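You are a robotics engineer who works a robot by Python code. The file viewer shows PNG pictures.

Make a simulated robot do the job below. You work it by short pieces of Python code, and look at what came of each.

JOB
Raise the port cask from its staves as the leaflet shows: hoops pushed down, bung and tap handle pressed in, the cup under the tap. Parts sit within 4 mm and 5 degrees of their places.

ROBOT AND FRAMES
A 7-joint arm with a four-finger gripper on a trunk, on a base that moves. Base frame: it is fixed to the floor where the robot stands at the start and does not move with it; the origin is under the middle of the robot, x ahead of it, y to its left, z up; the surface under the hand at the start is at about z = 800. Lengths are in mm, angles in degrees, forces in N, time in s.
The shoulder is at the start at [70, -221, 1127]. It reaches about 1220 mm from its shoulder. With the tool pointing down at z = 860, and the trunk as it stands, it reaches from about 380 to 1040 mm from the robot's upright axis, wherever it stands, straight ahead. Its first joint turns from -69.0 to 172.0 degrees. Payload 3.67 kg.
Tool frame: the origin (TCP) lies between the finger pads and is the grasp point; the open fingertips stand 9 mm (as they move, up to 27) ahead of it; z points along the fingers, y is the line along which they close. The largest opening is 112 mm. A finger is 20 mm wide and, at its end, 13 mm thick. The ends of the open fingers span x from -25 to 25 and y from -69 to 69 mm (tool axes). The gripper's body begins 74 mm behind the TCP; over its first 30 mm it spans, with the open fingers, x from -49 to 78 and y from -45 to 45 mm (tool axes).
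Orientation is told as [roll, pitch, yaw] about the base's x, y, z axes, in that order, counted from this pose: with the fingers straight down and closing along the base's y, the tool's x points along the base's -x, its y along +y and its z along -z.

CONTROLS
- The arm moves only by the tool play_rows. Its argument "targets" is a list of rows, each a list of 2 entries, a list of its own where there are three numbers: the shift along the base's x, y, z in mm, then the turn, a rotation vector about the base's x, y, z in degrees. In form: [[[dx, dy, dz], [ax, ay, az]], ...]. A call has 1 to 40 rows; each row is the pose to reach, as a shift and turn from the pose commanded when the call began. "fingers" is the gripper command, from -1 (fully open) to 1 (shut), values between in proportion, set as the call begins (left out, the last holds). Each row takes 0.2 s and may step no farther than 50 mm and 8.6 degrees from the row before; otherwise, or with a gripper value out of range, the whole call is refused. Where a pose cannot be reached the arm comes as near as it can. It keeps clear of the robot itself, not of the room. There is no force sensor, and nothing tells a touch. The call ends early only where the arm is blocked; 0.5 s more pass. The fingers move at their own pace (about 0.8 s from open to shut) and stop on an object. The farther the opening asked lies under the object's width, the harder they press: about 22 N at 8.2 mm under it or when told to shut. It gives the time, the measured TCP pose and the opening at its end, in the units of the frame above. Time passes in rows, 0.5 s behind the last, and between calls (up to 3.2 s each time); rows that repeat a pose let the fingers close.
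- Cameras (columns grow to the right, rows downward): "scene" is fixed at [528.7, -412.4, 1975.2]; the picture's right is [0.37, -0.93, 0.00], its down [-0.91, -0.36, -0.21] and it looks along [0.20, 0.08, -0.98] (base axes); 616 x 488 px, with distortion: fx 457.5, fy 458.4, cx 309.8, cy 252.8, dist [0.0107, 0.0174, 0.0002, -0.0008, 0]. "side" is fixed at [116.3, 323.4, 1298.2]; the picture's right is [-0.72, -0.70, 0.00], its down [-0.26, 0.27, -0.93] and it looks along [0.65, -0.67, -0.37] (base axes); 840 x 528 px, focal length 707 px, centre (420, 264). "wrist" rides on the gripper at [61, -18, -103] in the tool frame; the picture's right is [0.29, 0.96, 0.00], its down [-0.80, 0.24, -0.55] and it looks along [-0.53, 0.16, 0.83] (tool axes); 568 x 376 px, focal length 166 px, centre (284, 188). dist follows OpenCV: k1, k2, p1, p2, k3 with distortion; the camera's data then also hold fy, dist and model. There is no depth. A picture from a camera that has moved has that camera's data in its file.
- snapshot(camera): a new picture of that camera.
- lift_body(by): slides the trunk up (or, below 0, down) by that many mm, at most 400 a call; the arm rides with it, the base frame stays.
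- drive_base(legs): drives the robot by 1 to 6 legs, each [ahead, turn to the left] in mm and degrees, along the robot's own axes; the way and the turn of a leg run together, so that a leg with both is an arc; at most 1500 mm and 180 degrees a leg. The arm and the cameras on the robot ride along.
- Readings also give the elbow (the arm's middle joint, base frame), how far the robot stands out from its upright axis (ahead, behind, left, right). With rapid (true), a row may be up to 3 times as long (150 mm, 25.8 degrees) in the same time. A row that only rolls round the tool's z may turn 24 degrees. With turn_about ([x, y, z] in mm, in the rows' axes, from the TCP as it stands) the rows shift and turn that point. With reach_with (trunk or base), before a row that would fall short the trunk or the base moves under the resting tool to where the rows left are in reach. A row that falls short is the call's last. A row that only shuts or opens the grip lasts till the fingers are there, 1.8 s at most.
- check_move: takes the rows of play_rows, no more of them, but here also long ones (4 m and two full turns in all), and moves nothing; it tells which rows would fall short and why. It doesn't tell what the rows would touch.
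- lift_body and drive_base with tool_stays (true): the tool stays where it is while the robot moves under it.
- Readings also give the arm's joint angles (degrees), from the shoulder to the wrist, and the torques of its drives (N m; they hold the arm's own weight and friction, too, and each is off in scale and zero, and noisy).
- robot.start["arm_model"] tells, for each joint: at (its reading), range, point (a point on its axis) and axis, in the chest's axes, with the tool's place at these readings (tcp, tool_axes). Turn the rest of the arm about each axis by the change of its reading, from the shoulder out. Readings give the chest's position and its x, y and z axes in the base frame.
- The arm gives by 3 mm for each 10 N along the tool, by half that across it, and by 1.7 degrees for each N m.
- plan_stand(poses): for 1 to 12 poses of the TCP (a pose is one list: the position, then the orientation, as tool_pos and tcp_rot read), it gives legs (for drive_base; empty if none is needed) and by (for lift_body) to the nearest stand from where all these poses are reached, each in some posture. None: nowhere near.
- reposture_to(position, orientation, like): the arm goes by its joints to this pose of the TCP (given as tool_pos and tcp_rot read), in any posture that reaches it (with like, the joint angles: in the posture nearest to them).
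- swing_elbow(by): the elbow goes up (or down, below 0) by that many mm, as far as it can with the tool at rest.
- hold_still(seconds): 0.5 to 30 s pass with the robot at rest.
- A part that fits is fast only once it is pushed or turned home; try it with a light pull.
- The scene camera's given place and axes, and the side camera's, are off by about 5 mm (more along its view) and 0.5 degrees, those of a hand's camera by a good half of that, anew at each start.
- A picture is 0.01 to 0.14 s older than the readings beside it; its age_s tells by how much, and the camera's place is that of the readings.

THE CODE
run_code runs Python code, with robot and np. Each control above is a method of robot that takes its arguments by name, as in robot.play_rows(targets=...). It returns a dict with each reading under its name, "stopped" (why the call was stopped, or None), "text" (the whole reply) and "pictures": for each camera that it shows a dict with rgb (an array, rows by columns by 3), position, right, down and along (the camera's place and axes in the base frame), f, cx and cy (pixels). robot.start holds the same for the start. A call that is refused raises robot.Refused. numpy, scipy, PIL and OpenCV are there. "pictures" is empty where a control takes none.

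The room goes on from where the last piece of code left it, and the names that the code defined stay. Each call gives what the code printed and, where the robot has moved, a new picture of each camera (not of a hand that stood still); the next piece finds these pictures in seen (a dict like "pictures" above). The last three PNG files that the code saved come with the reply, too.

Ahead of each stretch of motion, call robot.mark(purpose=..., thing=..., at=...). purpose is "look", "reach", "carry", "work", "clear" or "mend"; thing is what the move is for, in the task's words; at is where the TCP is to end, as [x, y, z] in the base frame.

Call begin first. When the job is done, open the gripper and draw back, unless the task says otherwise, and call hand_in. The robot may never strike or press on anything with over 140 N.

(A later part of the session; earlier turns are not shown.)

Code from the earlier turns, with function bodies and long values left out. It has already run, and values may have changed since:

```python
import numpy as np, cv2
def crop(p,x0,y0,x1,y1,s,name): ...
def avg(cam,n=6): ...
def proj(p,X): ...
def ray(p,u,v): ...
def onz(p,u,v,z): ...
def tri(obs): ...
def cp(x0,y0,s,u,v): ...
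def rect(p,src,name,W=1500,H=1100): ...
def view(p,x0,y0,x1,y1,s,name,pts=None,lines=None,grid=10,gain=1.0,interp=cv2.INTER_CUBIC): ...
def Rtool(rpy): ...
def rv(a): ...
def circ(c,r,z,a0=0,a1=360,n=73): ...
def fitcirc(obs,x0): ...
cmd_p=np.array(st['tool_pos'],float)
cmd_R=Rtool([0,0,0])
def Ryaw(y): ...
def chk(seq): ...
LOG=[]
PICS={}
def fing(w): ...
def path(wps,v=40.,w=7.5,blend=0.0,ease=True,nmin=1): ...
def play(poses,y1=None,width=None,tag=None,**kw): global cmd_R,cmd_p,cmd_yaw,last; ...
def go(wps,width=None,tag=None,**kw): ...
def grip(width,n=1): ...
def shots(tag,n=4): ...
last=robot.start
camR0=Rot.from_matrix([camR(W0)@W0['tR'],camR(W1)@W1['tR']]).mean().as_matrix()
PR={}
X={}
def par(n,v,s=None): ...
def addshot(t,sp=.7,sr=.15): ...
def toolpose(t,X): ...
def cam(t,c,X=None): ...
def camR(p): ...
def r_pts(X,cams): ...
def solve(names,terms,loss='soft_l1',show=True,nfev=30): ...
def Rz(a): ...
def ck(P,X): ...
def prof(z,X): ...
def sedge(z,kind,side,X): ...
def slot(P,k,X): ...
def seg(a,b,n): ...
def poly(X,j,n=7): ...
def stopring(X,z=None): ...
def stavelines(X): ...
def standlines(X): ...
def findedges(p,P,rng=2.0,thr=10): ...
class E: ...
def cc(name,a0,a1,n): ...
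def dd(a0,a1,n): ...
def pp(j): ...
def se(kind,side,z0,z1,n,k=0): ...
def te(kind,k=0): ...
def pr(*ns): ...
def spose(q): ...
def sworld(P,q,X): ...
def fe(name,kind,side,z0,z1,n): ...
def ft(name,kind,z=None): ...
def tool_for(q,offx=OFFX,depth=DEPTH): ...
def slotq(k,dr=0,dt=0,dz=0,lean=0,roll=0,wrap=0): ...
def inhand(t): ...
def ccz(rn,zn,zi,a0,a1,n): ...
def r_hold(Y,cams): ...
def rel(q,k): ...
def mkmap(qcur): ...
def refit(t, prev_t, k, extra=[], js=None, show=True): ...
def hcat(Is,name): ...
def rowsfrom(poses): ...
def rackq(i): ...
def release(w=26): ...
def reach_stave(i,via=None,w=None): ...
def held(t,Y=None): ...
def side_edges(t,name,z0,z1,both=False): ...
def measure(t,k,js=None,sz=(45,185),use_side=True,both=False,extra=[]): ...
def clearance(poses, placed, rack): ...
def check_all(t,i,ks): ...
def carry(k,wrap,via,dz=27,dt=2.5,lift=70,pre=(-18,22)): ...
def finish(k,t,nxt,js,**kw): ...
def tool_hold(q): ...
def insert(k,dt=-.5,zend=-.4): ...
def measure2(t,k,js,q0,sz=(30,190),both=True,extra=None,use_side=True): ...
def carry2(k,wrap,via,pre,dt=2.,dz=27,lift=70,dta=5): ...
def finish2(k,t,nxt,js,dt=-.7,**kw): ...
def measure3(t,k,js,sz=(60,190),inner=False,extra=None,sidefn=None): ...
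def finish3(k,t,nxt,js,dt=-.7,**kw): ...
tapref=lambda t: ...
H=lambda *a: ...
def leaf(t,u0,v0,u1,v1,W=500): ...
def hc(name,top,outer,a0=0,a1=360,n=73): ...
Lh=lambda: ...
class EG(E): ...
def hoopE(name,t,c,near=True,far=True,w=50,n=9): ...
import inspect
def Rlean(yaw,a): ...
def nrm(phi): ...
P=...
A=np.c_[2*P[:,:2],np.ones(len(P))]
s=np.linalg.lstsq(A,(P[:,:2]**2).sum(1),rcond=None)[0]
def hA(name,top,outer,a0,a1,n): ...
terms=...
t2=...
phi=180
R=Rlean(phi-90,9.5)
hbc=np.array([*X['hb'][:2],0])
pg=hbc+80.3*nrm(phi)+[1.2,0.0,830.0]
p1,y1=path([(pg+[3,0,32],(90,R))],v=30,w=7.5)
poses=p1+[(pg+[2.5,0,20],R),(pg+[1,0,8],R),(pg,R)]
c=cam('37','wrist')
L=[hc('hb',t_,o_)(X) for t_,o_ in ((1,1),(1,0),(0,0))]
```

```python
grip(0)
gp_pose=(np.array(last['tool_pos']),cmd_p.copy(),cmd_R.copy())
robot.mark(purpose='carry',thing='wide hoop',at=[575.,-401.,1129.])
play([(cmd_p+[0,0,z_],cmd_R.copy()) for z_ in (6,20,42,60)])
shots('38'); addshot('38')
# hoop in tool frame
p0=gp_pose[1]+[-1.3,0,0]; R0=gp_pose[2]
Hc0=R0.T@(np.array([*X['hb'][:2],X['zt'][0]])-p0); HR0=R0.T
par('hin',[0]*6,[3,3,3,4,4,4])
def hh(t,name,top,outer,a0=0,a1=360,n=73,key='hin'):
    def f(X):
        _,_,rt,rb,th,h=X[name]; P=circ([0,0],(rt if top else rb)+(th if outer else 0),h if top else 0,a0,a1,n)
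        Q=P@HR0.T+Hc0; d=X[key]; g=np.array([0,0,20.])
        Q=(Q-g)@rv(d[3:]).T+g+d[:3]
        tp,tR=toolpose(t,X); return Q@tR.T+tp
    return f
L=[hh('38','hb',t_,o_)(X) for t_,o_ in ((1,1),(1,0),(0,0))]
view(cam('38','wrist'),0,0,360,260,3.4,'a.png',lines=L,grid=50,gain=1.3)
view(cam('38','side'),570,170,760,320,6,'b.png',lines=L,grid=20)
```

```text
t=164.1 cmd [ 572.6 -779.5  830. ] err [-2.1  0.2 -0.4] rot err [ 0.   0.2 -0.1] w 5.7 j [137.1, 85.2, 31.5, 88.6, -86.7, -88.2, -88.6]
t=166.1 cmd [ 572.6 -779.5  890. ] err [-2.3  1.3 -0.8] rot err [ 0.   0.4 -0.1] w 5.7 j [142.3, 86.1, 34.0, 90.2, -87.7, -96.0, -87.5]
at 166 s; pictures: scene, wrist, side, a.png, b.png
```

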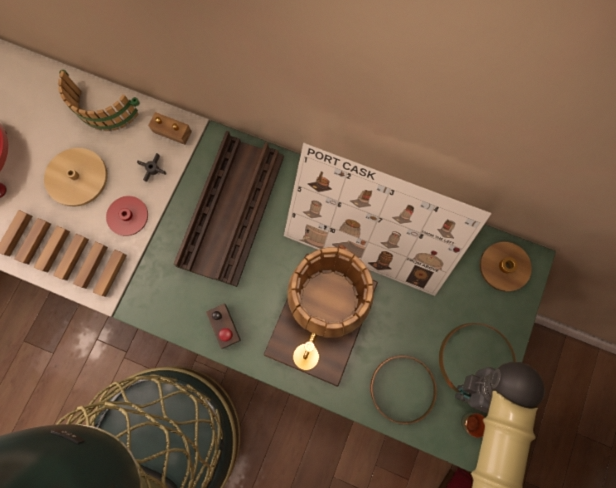

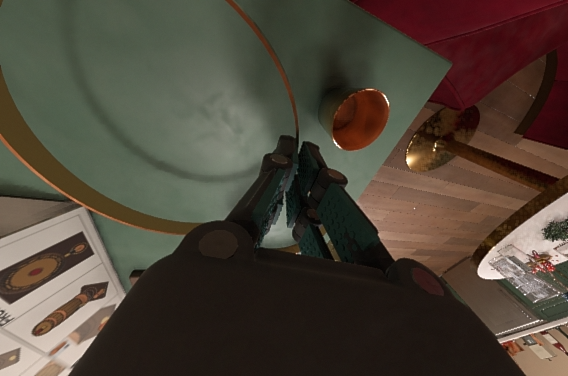

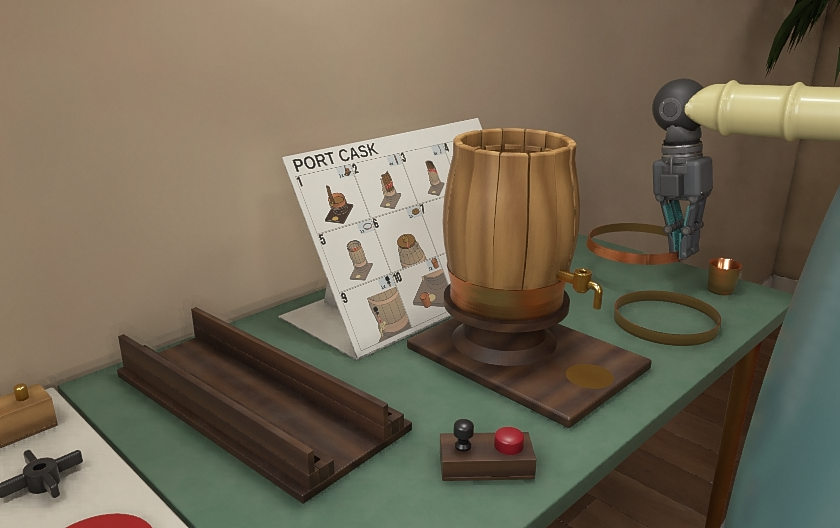

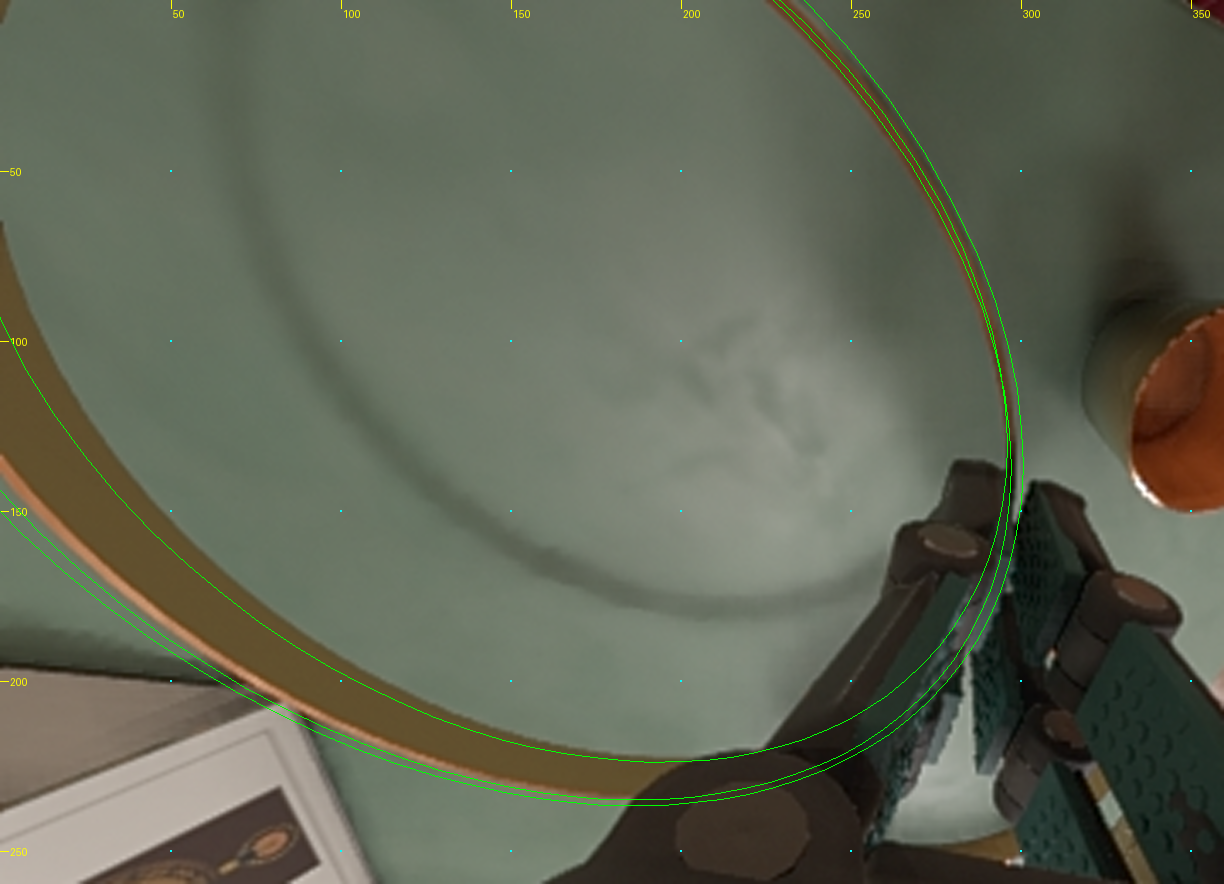

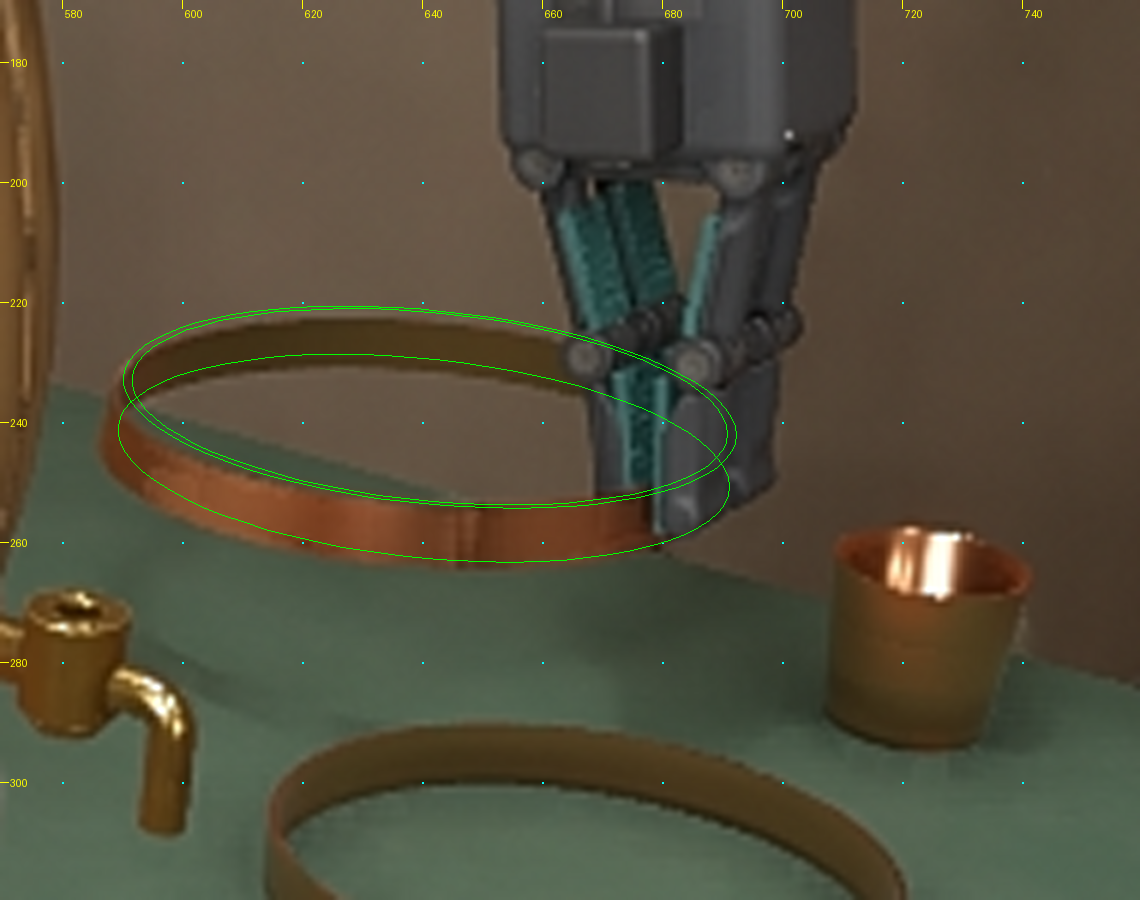

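```python
X['hin']=np.array([0,0,0,-2.3,0,0.])
def inh_terms(t,name,side=True):
    o=[E(t,'wrist',hh(t,name,1,1,35,100,12),0.4,6),E(t,'wrist',hh(t,name,0,0,10,95,14),0.4,6),
       E(t,'wrist',hh(t,name,1,1,200,232,8),0.4,6)]
    if side: o+=[E(t,'side',hh(t,name,0,1,55,150,10),0.4,5),E(t,'side',hh(t,name,1,0,70,150,10),0.4,5),E(t,'side',hh(t,name,1,1,290,380,10),0.4,5),E(t,'side',hh(t,name,0,0,290,360,10),0.4,5)]
    return o
terms=inh_terms('38','hb')
for rng in (3,2,1.5):
    for t_ in terms: t_.find(rng)
    solve(['hin','T38'],terms)
L=[hh('38','hb',t_,o_)(X) for t_,o_ in ((1,1),(1,0),(0,0))]
view(cam('38','wrist'),0,0,360,260,3.4,'a.png',lines=L,grid=50,gain=1.3)
view(cam('38','side'),570,200,720,280,8,'b.png',lines=L+[hh('38','hb',0,1)(X)],grid=20)
P=hh('38','hb',0,0,0,270,4)(X); print(P, P.mean(0))
```

```text
rms 0.9254566824540853 81
hin [-1.16 -1.35 -0.3  -2.02 -0.27  1.02] +- [2.3  0.25 0.59 0.19 0.27 1.55]
T38 [ 1.27  0.79 -0.   -0.13 -0.09  0.07] +- [0.51 0.62 0.47 0.14 0.13 0.15]
rms 0.8493790576572384 85
hin [-0.69 -1.5   0.01 -1.77 -0.11  0.65] +- [2.08 0.2  0.55 0.19 0.25 1.4 ]
T38 [ 1.04  0.59  0.03 -0.05  0.    0.04] +- [0.5  0.62 0.44 0.14 0.13 0.15]
rms 0.7966664446256166 85
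hin [-0.52 -1.48  0.06 -1.75  0.    0.4 ] +- [2.03 0.2  0.55 0.19 0.24 1.36]
T38 [ 0.99  0.5   0.15 -0.02  0.01  0.04] +- [0.5  0.62 0.44 0.14 0.13 0.15]
[[ 739.91 -779.22  852.57]
 [ 654.37 -692.33  855.31]
 [ 567.55 -777.92  858.57]
 [ 653.09 -864.8   855.83]] [ 653.73 -778.57  855.57]
at 166 s; pictures: a.png, b.png
```

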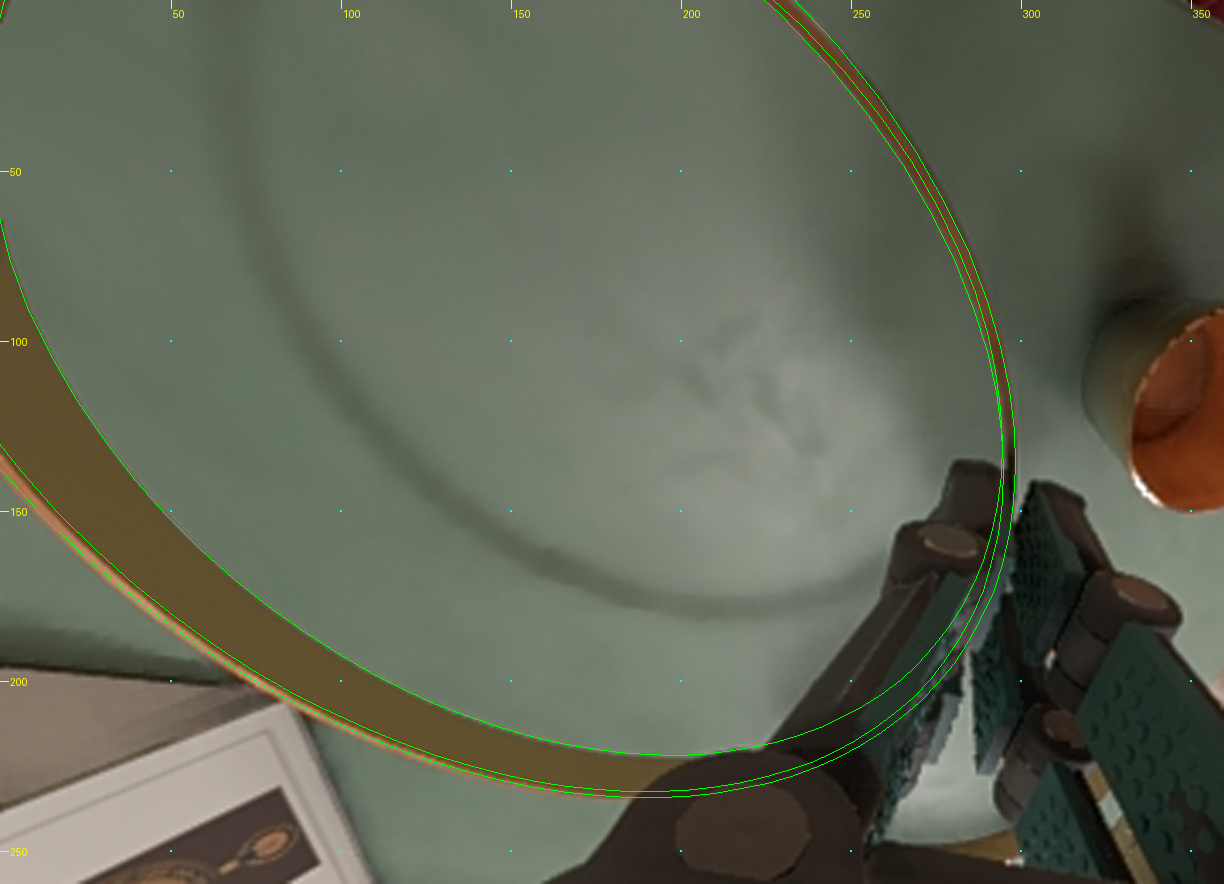

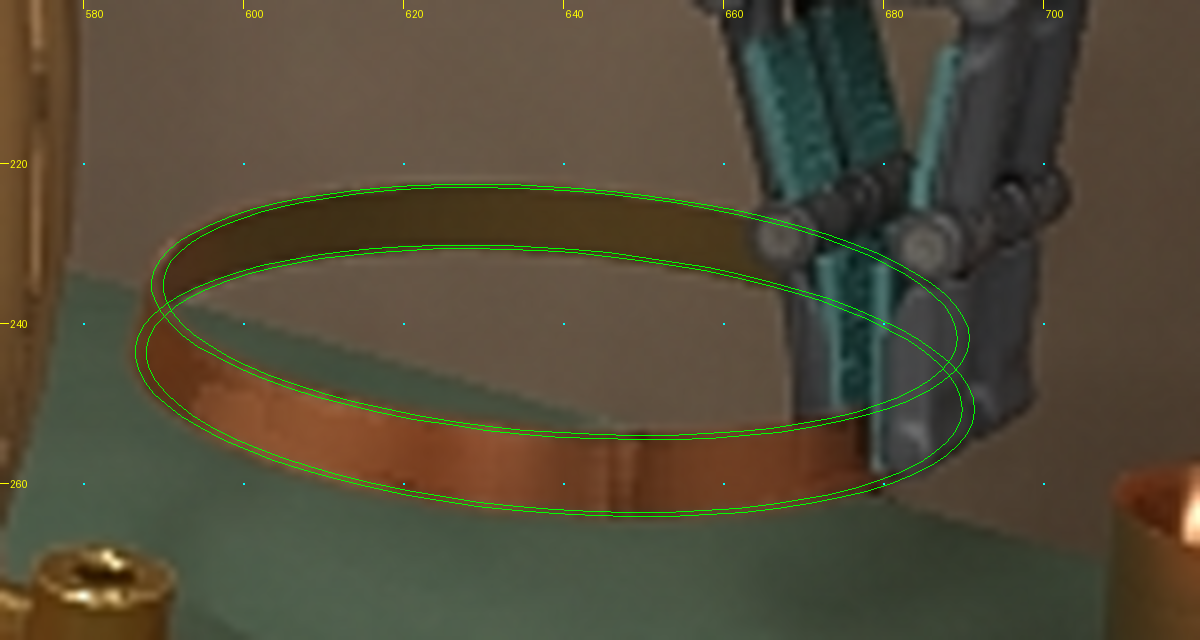

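```python
R=cmd_R.copy()
robot.mark(purpose='carry',thing='wide hoop',at=[573.4,-401.2,1130.])
poses,y1=path([([573,-680,1090],(90,R)),([573,-595,1168],(90,R)),([573.4,-420,1168],(90,R)),([573.4,-401.2,1150],(90,R))],v=40,blend=0.8)
print(robot.check_move(targets=rowsfrom(poses))['text'])
play(poses,y1)
shots('39'); addshot('39')
L=[hh('39','hb',t_,o_)(X) for t_,o_ in ((1,1),(1,0),(0,0))]+[(circ(X['C'],75.8,1103),(255,0,255))]
view(cam('39','wrist'),0,0,360,260,3.4,'a.png',lines=L,grid=50,gain=1.3)
view(cam('39','side'),420,70,620,190,6,'b.png',lines=L,grid=20)
P=hh('39','hb',0,0,0,270,4)(X); print(P, P.mean(0))
```

```text
every row is in reach
t=170.4 cmd [ 573.4 -401.2 1150. ] err [-3.4 -2.1 -0.9] rot err [ 7.46  7.47 89.87] w 5.7 j [146.9, 65.5, 49.6, 112.7, -59.7, -101.5, -49.0]
[[ 710.95 -333.75 1109.33]
 [ 595.89 -294.3  1118.21]
 [ 556.43 -409.68 1119.51]
 [ 671.48 -449.13 1110.64]] [ 633.69 -371.72 1114.42]
at 170 s; pictures: scene, wrist, side, a.png, b.png
```

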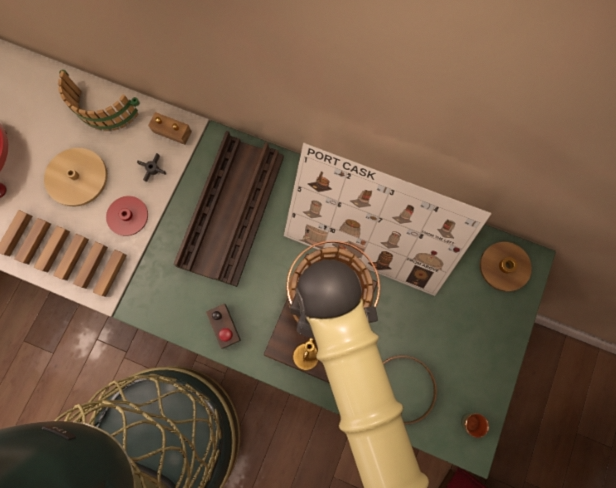

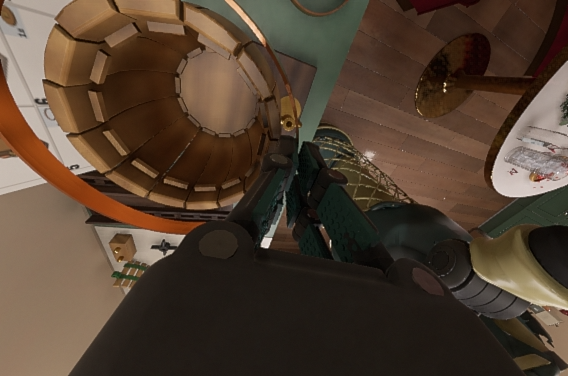

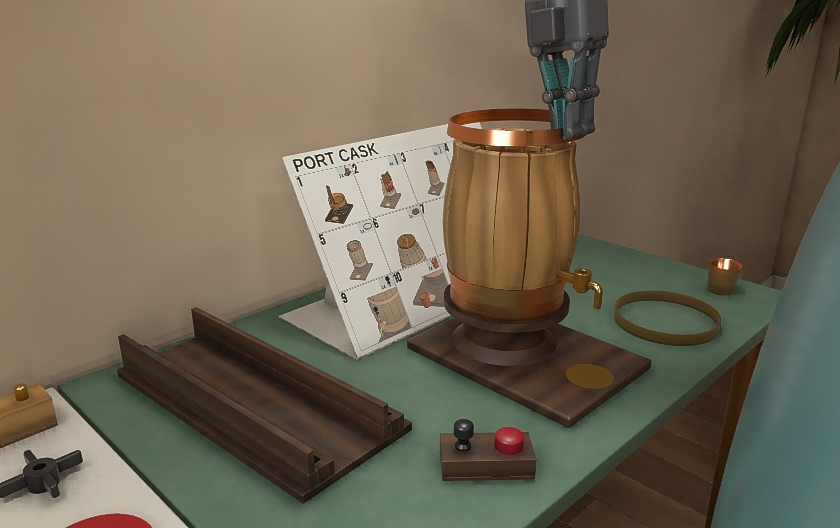

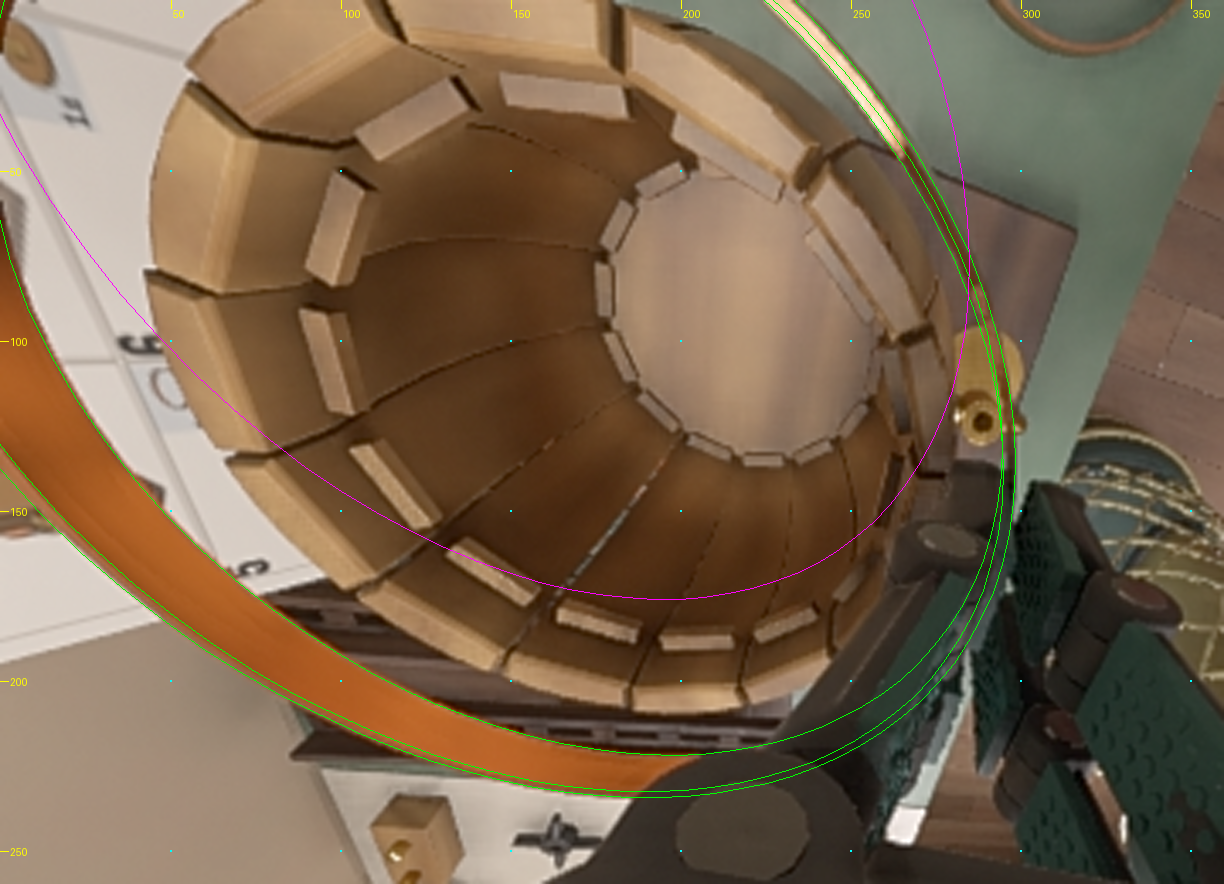

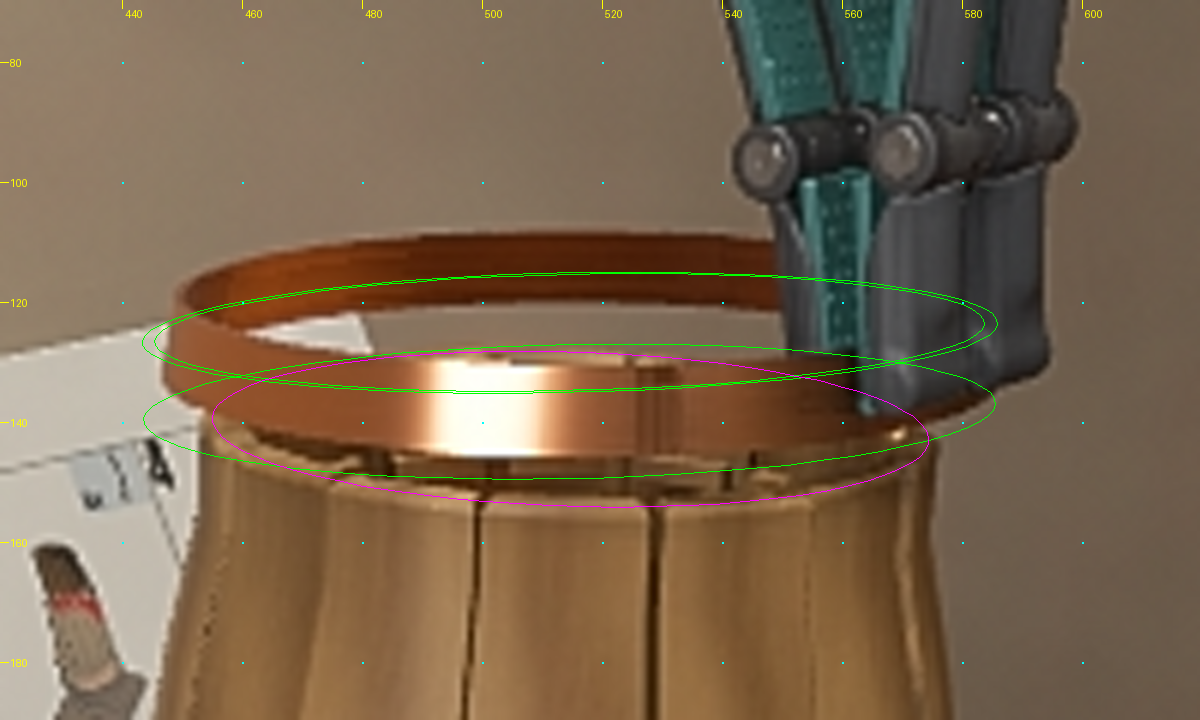

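```python
print(last['text'])
p=PICS['39']['wrist']
print((camR(p).T@camR0).round(3)); print(cmd_R.round(3)); print(Rtool(last['tcp_rot']).round(3))
print(p['position'], p['position']-cmd_R@np.array([61,-18,-103.]))
r=robot.snapshot(camera='wrist'); print(r['text'])
```

```text
time: 170.4
tool_pos: [570.0, -403.3, 1149.1]
tcp_rot: [9.5, 0.0, 90.1]
width: 5.7
joint angles: [146.9, 65.5, 49.6, 112.7, -59.7, -101.5, -49.0]
joint torques: [29.03, -17.44, 17.56, -8.74, 0.15, -0.21, -0.21]
elbow: [220.3, -681.9, 1314.3]
joints allow a turn about the tool's z of: [240.0, -120.0]
trunk travel left (down, up): [-575.0, 265.0]
robot x, y, heading: [-4.0, -1.4, -0.0]
stands out: [669.0, 280.0, 300.0, 779.0]
chest position: [0.4, -1.2, 1127.7]
chest axes: [[1.0, 0.0001, -0.0003], [-0.0001, 1.0, 0.0008], [0.0003, -0.0008, 1.0]]
[[-0.   -0.99 -0.17]
 [-1.    0.   -0.  ]
 [ 0.    0.17 -0.99]]
[[-0.   -0.99 -0.17]
 [-1.    0.    0.  ]
 [ 0.    0.17 -0.99]]
[[ 0.99  0.03 -0.16]
 [ 0.   -0.99 -0.17]
 [-0.17  0.16 -0.97]]
[ 606.2 -464.1 1247. ] [ 571.45 -403.1  1148.38]
taken
at 170 s; pictures: none, as the robot has not moved
```

```python
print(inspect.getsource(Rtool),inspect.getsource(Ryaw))
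R0=np.diag([-1.,1,-1])
print(Rtool(last['tcp_rot']).round(3), Rlean(90,9.5).round(3))
shots('39'); addshot('39')
terms=inh_terms('39','hb')
ring=[E('39','wrist',(lambda X,a=a_:circ(X['tops'][:2],X['tops'][2],1102,a-7,a+7,3)),0.5,6) for a_ in (180-25.71*k-0.6 for k in (3,4,5,6,7,8,9))]
par('tops',[*X['C'],77],[.5,.5,2])
for rng in (3,2):
    for t_ in terms+ring: t_.find(rng)
    solve(['hin','T39','tops'],terms+ring)
L=[hh('39','hb',t_,o_)(X) for t_,o_ in ((1,1),(1,0),(0,0))]+[(circ(X['C'],75.8,1103),(255,0,255))]
view(cam('39','wrist'),0,0,360,260,3.4,'a.png',lines=L,grid=50,gain=1.3)
view(cam('39','side'),420,70,620,190,6,'b.png',lines=L,grid=20)
P=hh('39','hb',0,0,0,270,4)(X); print(P, P.mean(0))
```

```text
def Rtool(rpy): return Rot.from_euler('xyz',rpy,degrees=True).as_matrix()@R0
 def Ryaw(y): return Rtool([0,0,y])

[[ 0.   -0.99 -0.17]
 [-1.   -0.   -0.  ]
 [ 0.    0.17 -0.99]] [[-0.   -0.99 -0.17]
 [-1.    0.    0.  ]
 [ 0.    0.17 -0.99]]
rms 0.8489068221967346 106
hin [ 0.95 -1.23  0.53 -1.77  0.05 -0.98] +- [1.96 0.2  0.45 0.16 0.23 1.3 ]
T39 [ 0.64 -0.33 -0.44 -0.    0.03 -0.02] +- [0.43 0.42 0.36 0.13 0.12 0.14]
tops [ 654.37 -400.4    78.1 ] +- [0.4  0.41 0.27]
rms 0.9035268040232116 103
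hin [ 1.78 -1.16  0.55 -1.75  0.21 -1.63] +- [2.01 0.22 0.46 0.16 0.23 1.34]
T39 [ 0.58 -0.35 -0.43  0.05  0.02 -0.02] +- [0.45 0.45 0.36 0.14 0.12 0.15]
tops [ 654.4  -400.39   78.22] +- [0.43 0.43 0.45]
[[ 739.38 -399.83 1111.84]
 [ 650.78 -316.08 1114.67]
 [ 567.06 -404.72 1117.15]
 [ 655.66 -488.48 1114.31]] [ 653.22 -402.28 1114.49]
at 170 s; pictures: a.png, b.png
```

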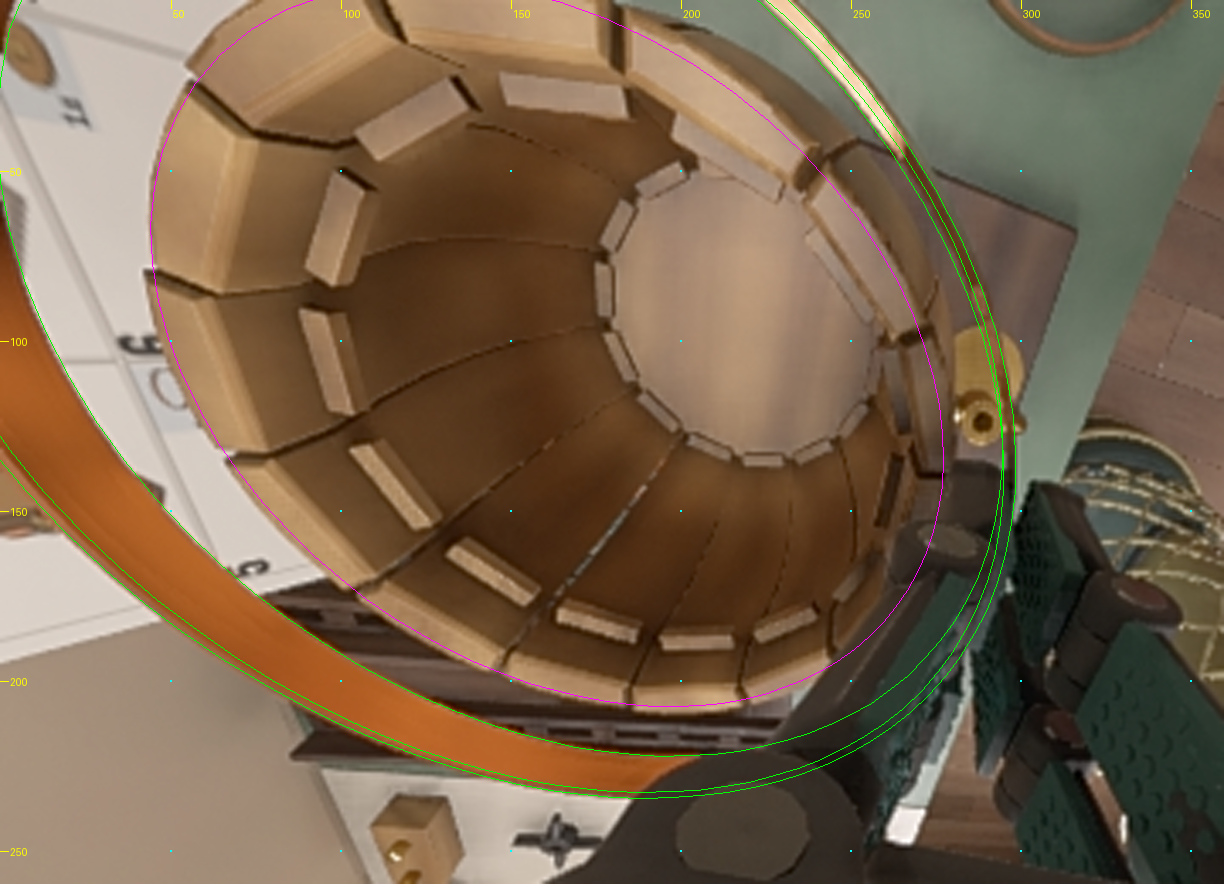

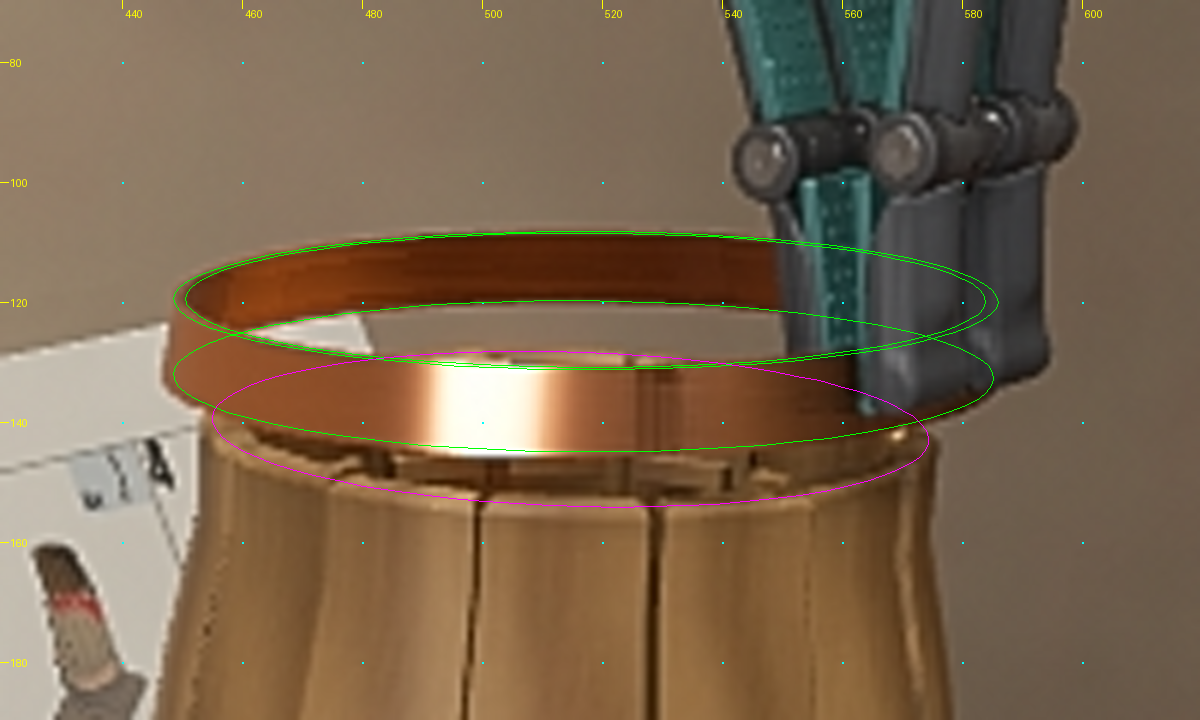

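```python
tgt=cmd_p+[1.0,1.2,-19.0]
robot.mark(purpose='carry',thing='wide hoop',at=[float(a) for a in tgt])
R=cmd_R.copy()
play([(tgt+[0,0,12],R),(tgt+[0,0,4],R),(tgt,R)])
shots('40'); addshot('40')
I1=view(cam('40','side'),420,70,620,220,3.1,None,grid=20)
robot.mark(purpose='clear',thing='wide hoop',at=[float(a) for a in tgt])
grip(17)
shots('41'); addshot('41')
hcat([I1,view(cam('41','side'),420,70,620,220,3.1,None,grid=20)],'a.png')
```

```text
t=171.2 cmd [ 574.4 -400.  1131. ] err [-1.2 -1.4  1.9] rot err [-0.  -0.1  0. ] w 5.7 j [146.2, 65.7, 48.8, 113.4, -60.6, -100.1, -48.9]
t=172.3 cmd [ 574.4 -400.  1131. ] err [-0.7 -0.5  3.2] rot err [-0.1 -0.4 -0.1] w 16.3 j [146.3, 65.8, 48.8, 113.5, -60.8, -100.0, -48.8]
at 172 s; pictures: scene, wrist, side, a.png
```

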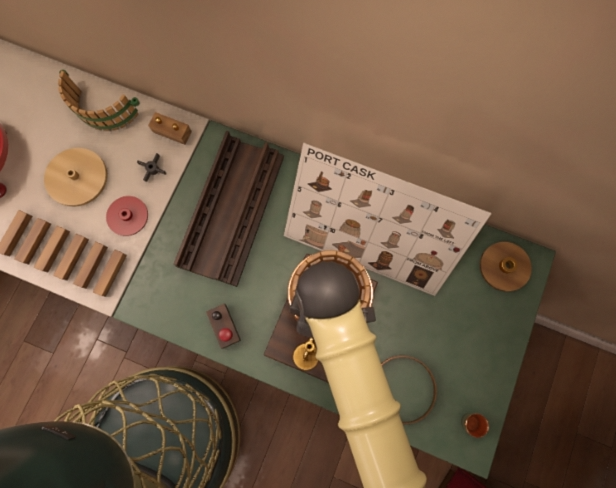

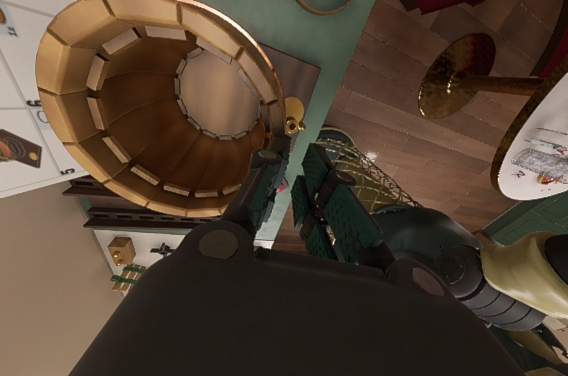

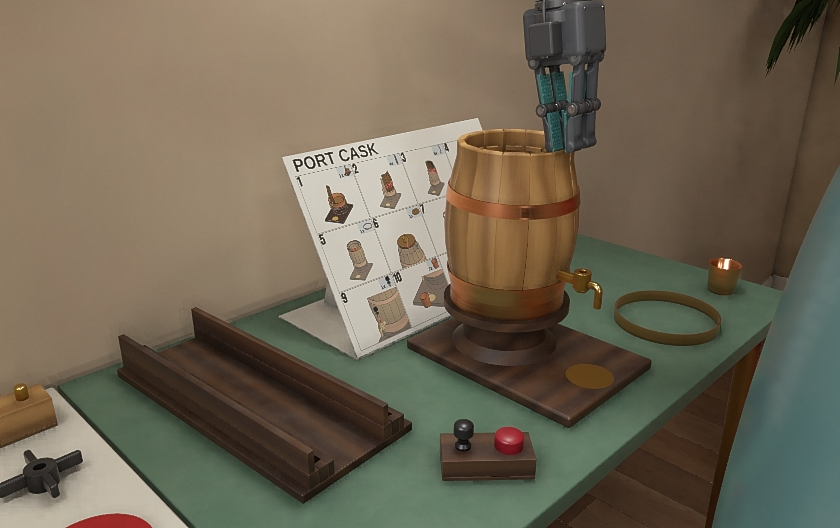

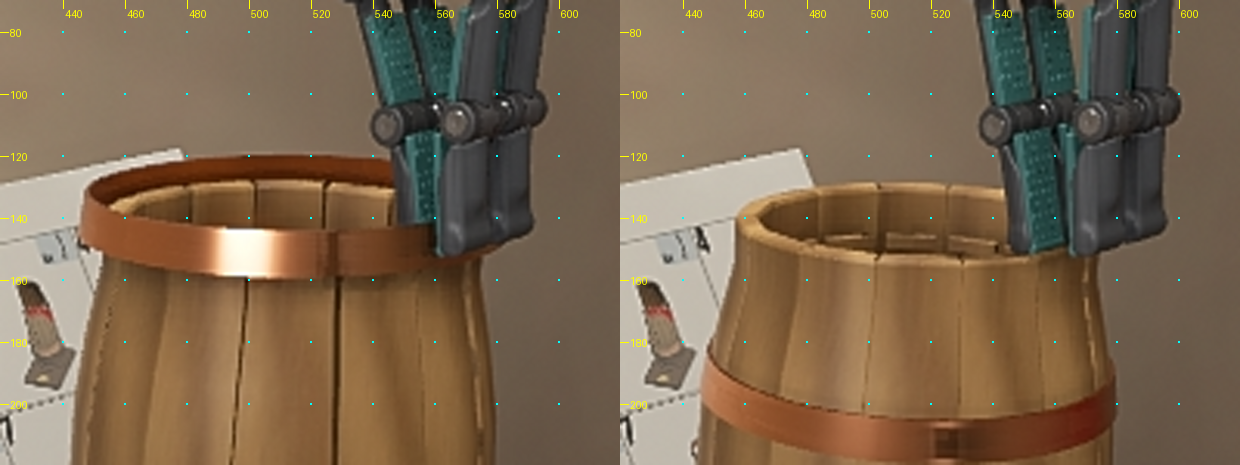

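```python
par('hw',[*X['C'],1030,0,0],[.7,.7,20,5,5])
def ho(key,name,top,outer,a0=0,a1=360,n=73):
    def f(X):
        _,_,rt,rb,th,h=X[name]; P=circ([0,0],(rt if top else rb)+(th if outer else 0),h if top else 0,a0,a1,n)
        d=X[key]; return P@rv([d[3],d[4],0]).T+d[:3]
    return f
X['hw'][2]=1026
L=[ho('hw','hb',1,0,40,215)(X),ho('hw','hb',0,1,40,215)(X),(circ(X['C'],75.8,1103),(255,0,255))]
view(cam('41','side'),430,120,600,250,7,'a.png',lines=L,grid=20)
view(cam('41','side'),430,120,600,250,7,'b.png',grid=20)
L=[ho('hw','hb',1,1)(X),ho('hw','hb',0,1)(X),(circ(X['C'],75.8,1103),(255,0,255))]
view(cam('41','wrist'),20,0,320,230,4,'c.png',lines=L,grid=50,gain=1.2)
```

```text
at 172 s; pictures: a.png, b.png, c.png
```

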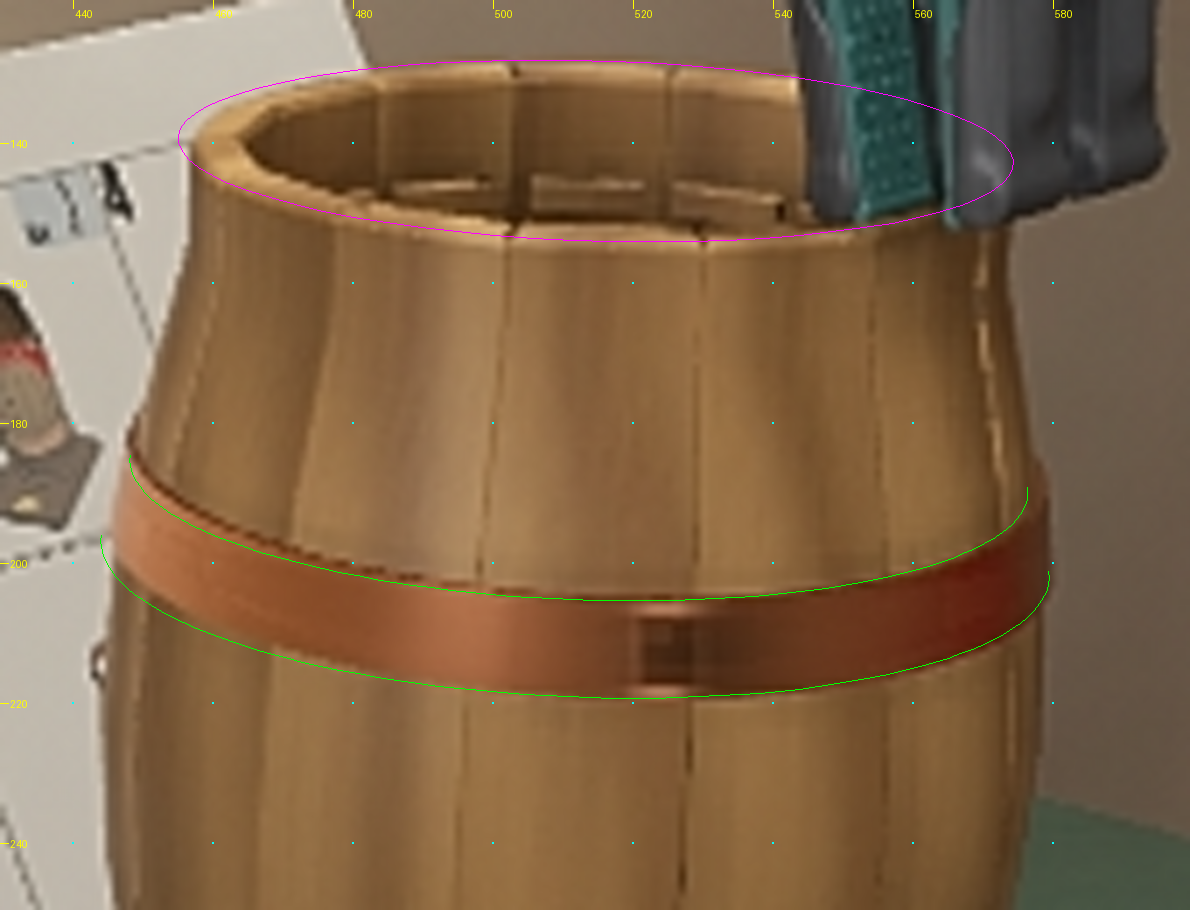

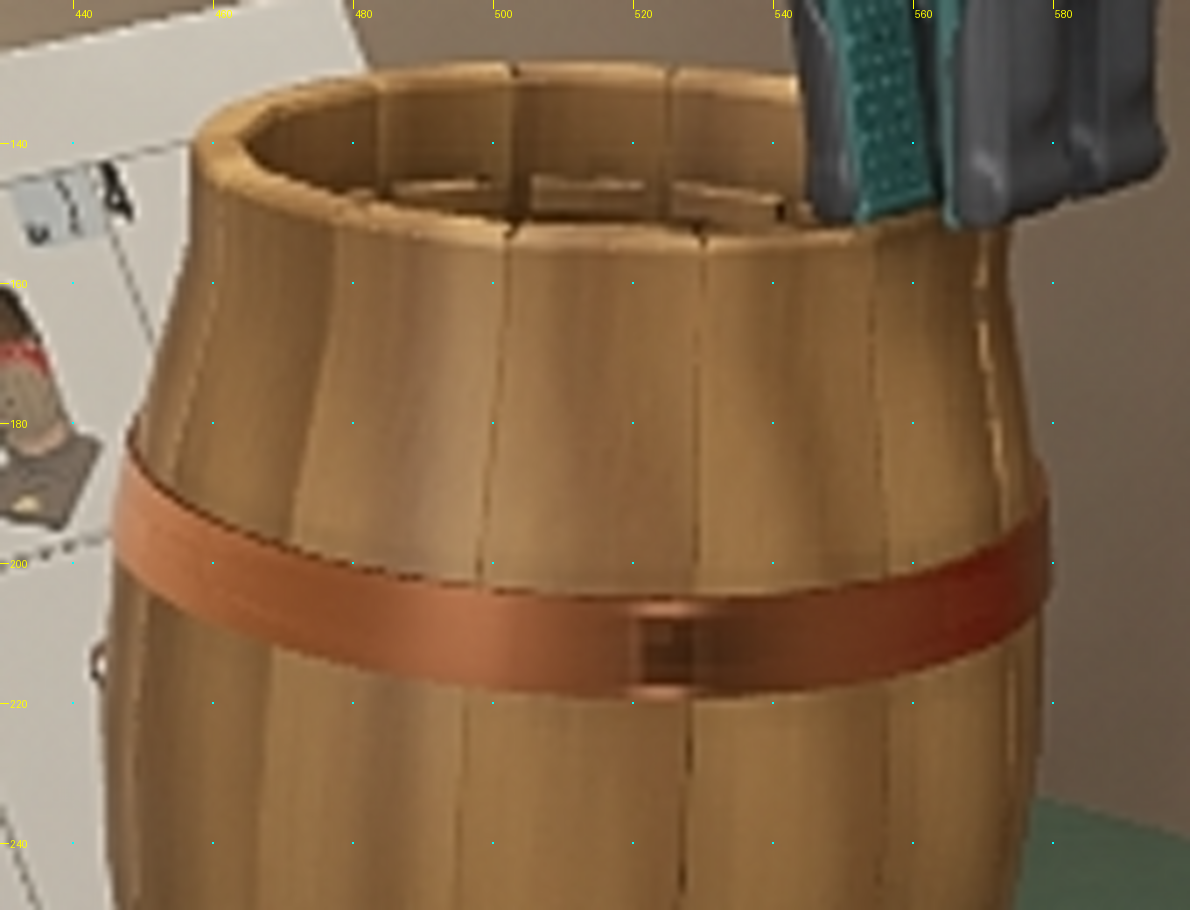

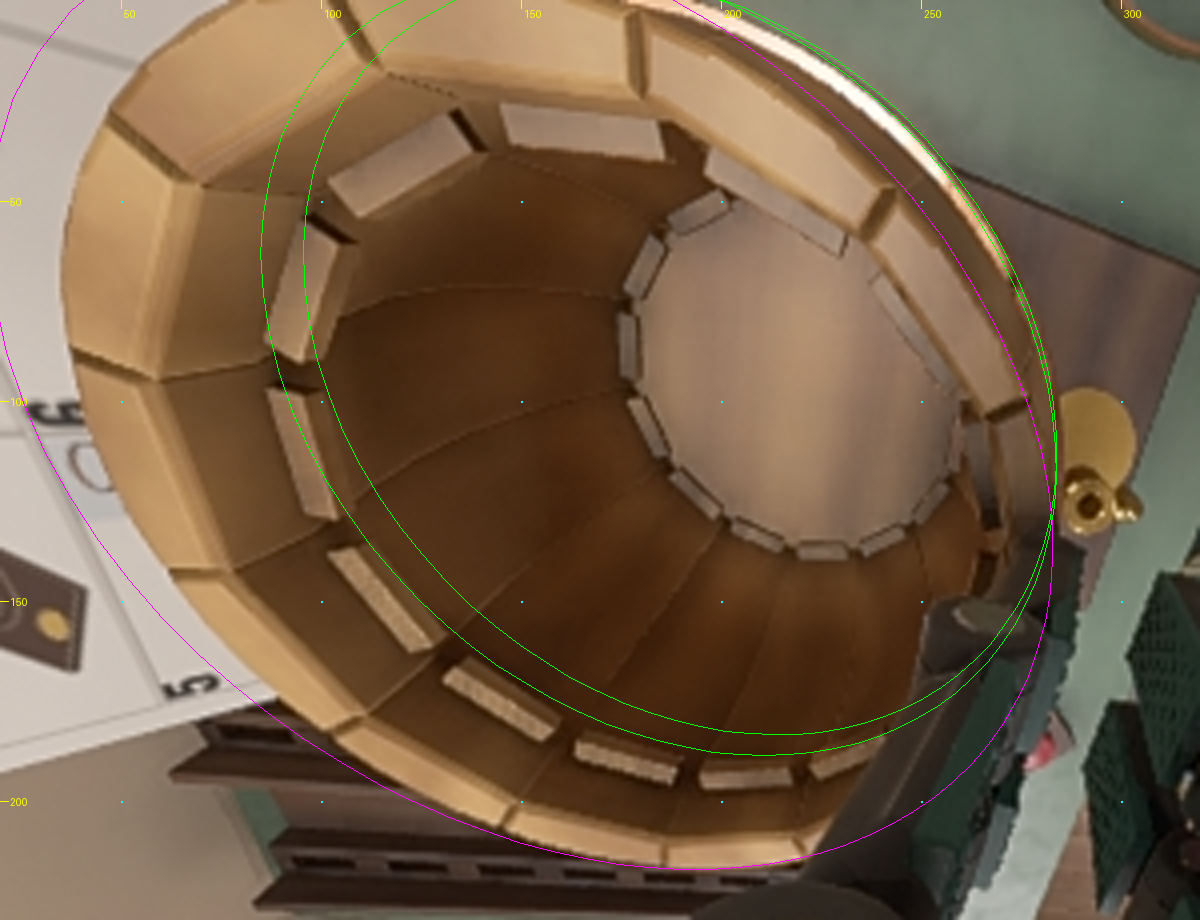

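```python
for l in LOG[-4:]: print(l['cmd_p'].round(1),l['r']['tool_pos'],l['r']['joint torques'],l['r']['width'])
def hwterms(t):
    return [E(t,'side',ho('hw','hb',1,0,60,195,20),0.4,5),E(t,'side',ho('hw','hb',0,1,60,195,20),0.4,5)]
terms=hwterms('41')
for rng in (2.5,1.5):
    for t_ in terms: t_.find(rng)
    solve(['hw'],terms)
c=cam('41','wrist')
pts=[(47,28),(37.5,87),(62.5,141),(101.5,182),(145,206),(186,216),(222,212)]
for z_ in (1100,1102,1103):
    P=np.array([onz(c,u,v,z_) for u,v in pts]); print(z_,np.hypot(*(P[:,:2]-X['C']).T).round(1),np.degrees(np.arctan2(*(P[:,:2]-X['C']).T[::-1])).round(1))
print(toolpose('41',X)[0], PICS['41']['wrist']['position'], PICS['40']['wrist']['position'])
view(c,150,30,290,160,8,'a.png',lines=[circ(X['C'],60,904+4),circ(X['C'],65.3,904)],grid=20,gain=1.2)
```

```text
[ 572.6 -779.5  890. ] [570.3, -778.2, 889.2] [24.5, -25.5, 19.84, -2.0, 0.03, -0.17, -0.08] 5.7
[ 573.4 -401.2 1150. ] [570.0, -403.3, 1149.1] [29.03, -17.44, 17.56, -8.74, 0.15, -0.21, -0.21] 5.7
[ 574.4 -400.  1131. ] [573.2, -401.4, 1132.9] [26.22, -17.48, 15.35, -7.15, -0.26, 0.46, -0.09] 5.7
[ 574.4 -400.  1131. ] [573.7, -400.5, 1134.2] [25.46, -15.78, 13.53, -6.02, 0.19, 0.5, -0.16] 16.3
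rms 0.957225243891335 45
hw [ 654.39 -400.81 1027.14    0.33   -1.03] +- [0.63 0.66 0.52 0.33 0.27]
rms 0.7678854928717389 44
hw [ 654.26 -400.91 1027.34    0.3    -1.15] +- [0.62 0.66 0.51 0.32 0.27]
1100 [71.3 71.4 71.5 73.9 75.9 77.8 76.3] [-38.7 -11.8  13.9  40.5  66.5  91.9 117.5]
1102 [70.3 69.9 69.6 71.7 73.6 75.7 74.6] [-39.6 -12.7  13.3  40.3  66.7  92.4 118.3]
1103 [69.7 69.1 68.6 70.6 72.4 74.7 73.7] [-40.1 -13.1  13.   40.2  66.7  92.7 118.7]
[ 573.78 -400.32 1132.7 ] [ 607.5 -461.3 1231.8] [ 608.9 -463.5 1230.1]
at 172 s; pictures: a.png
```

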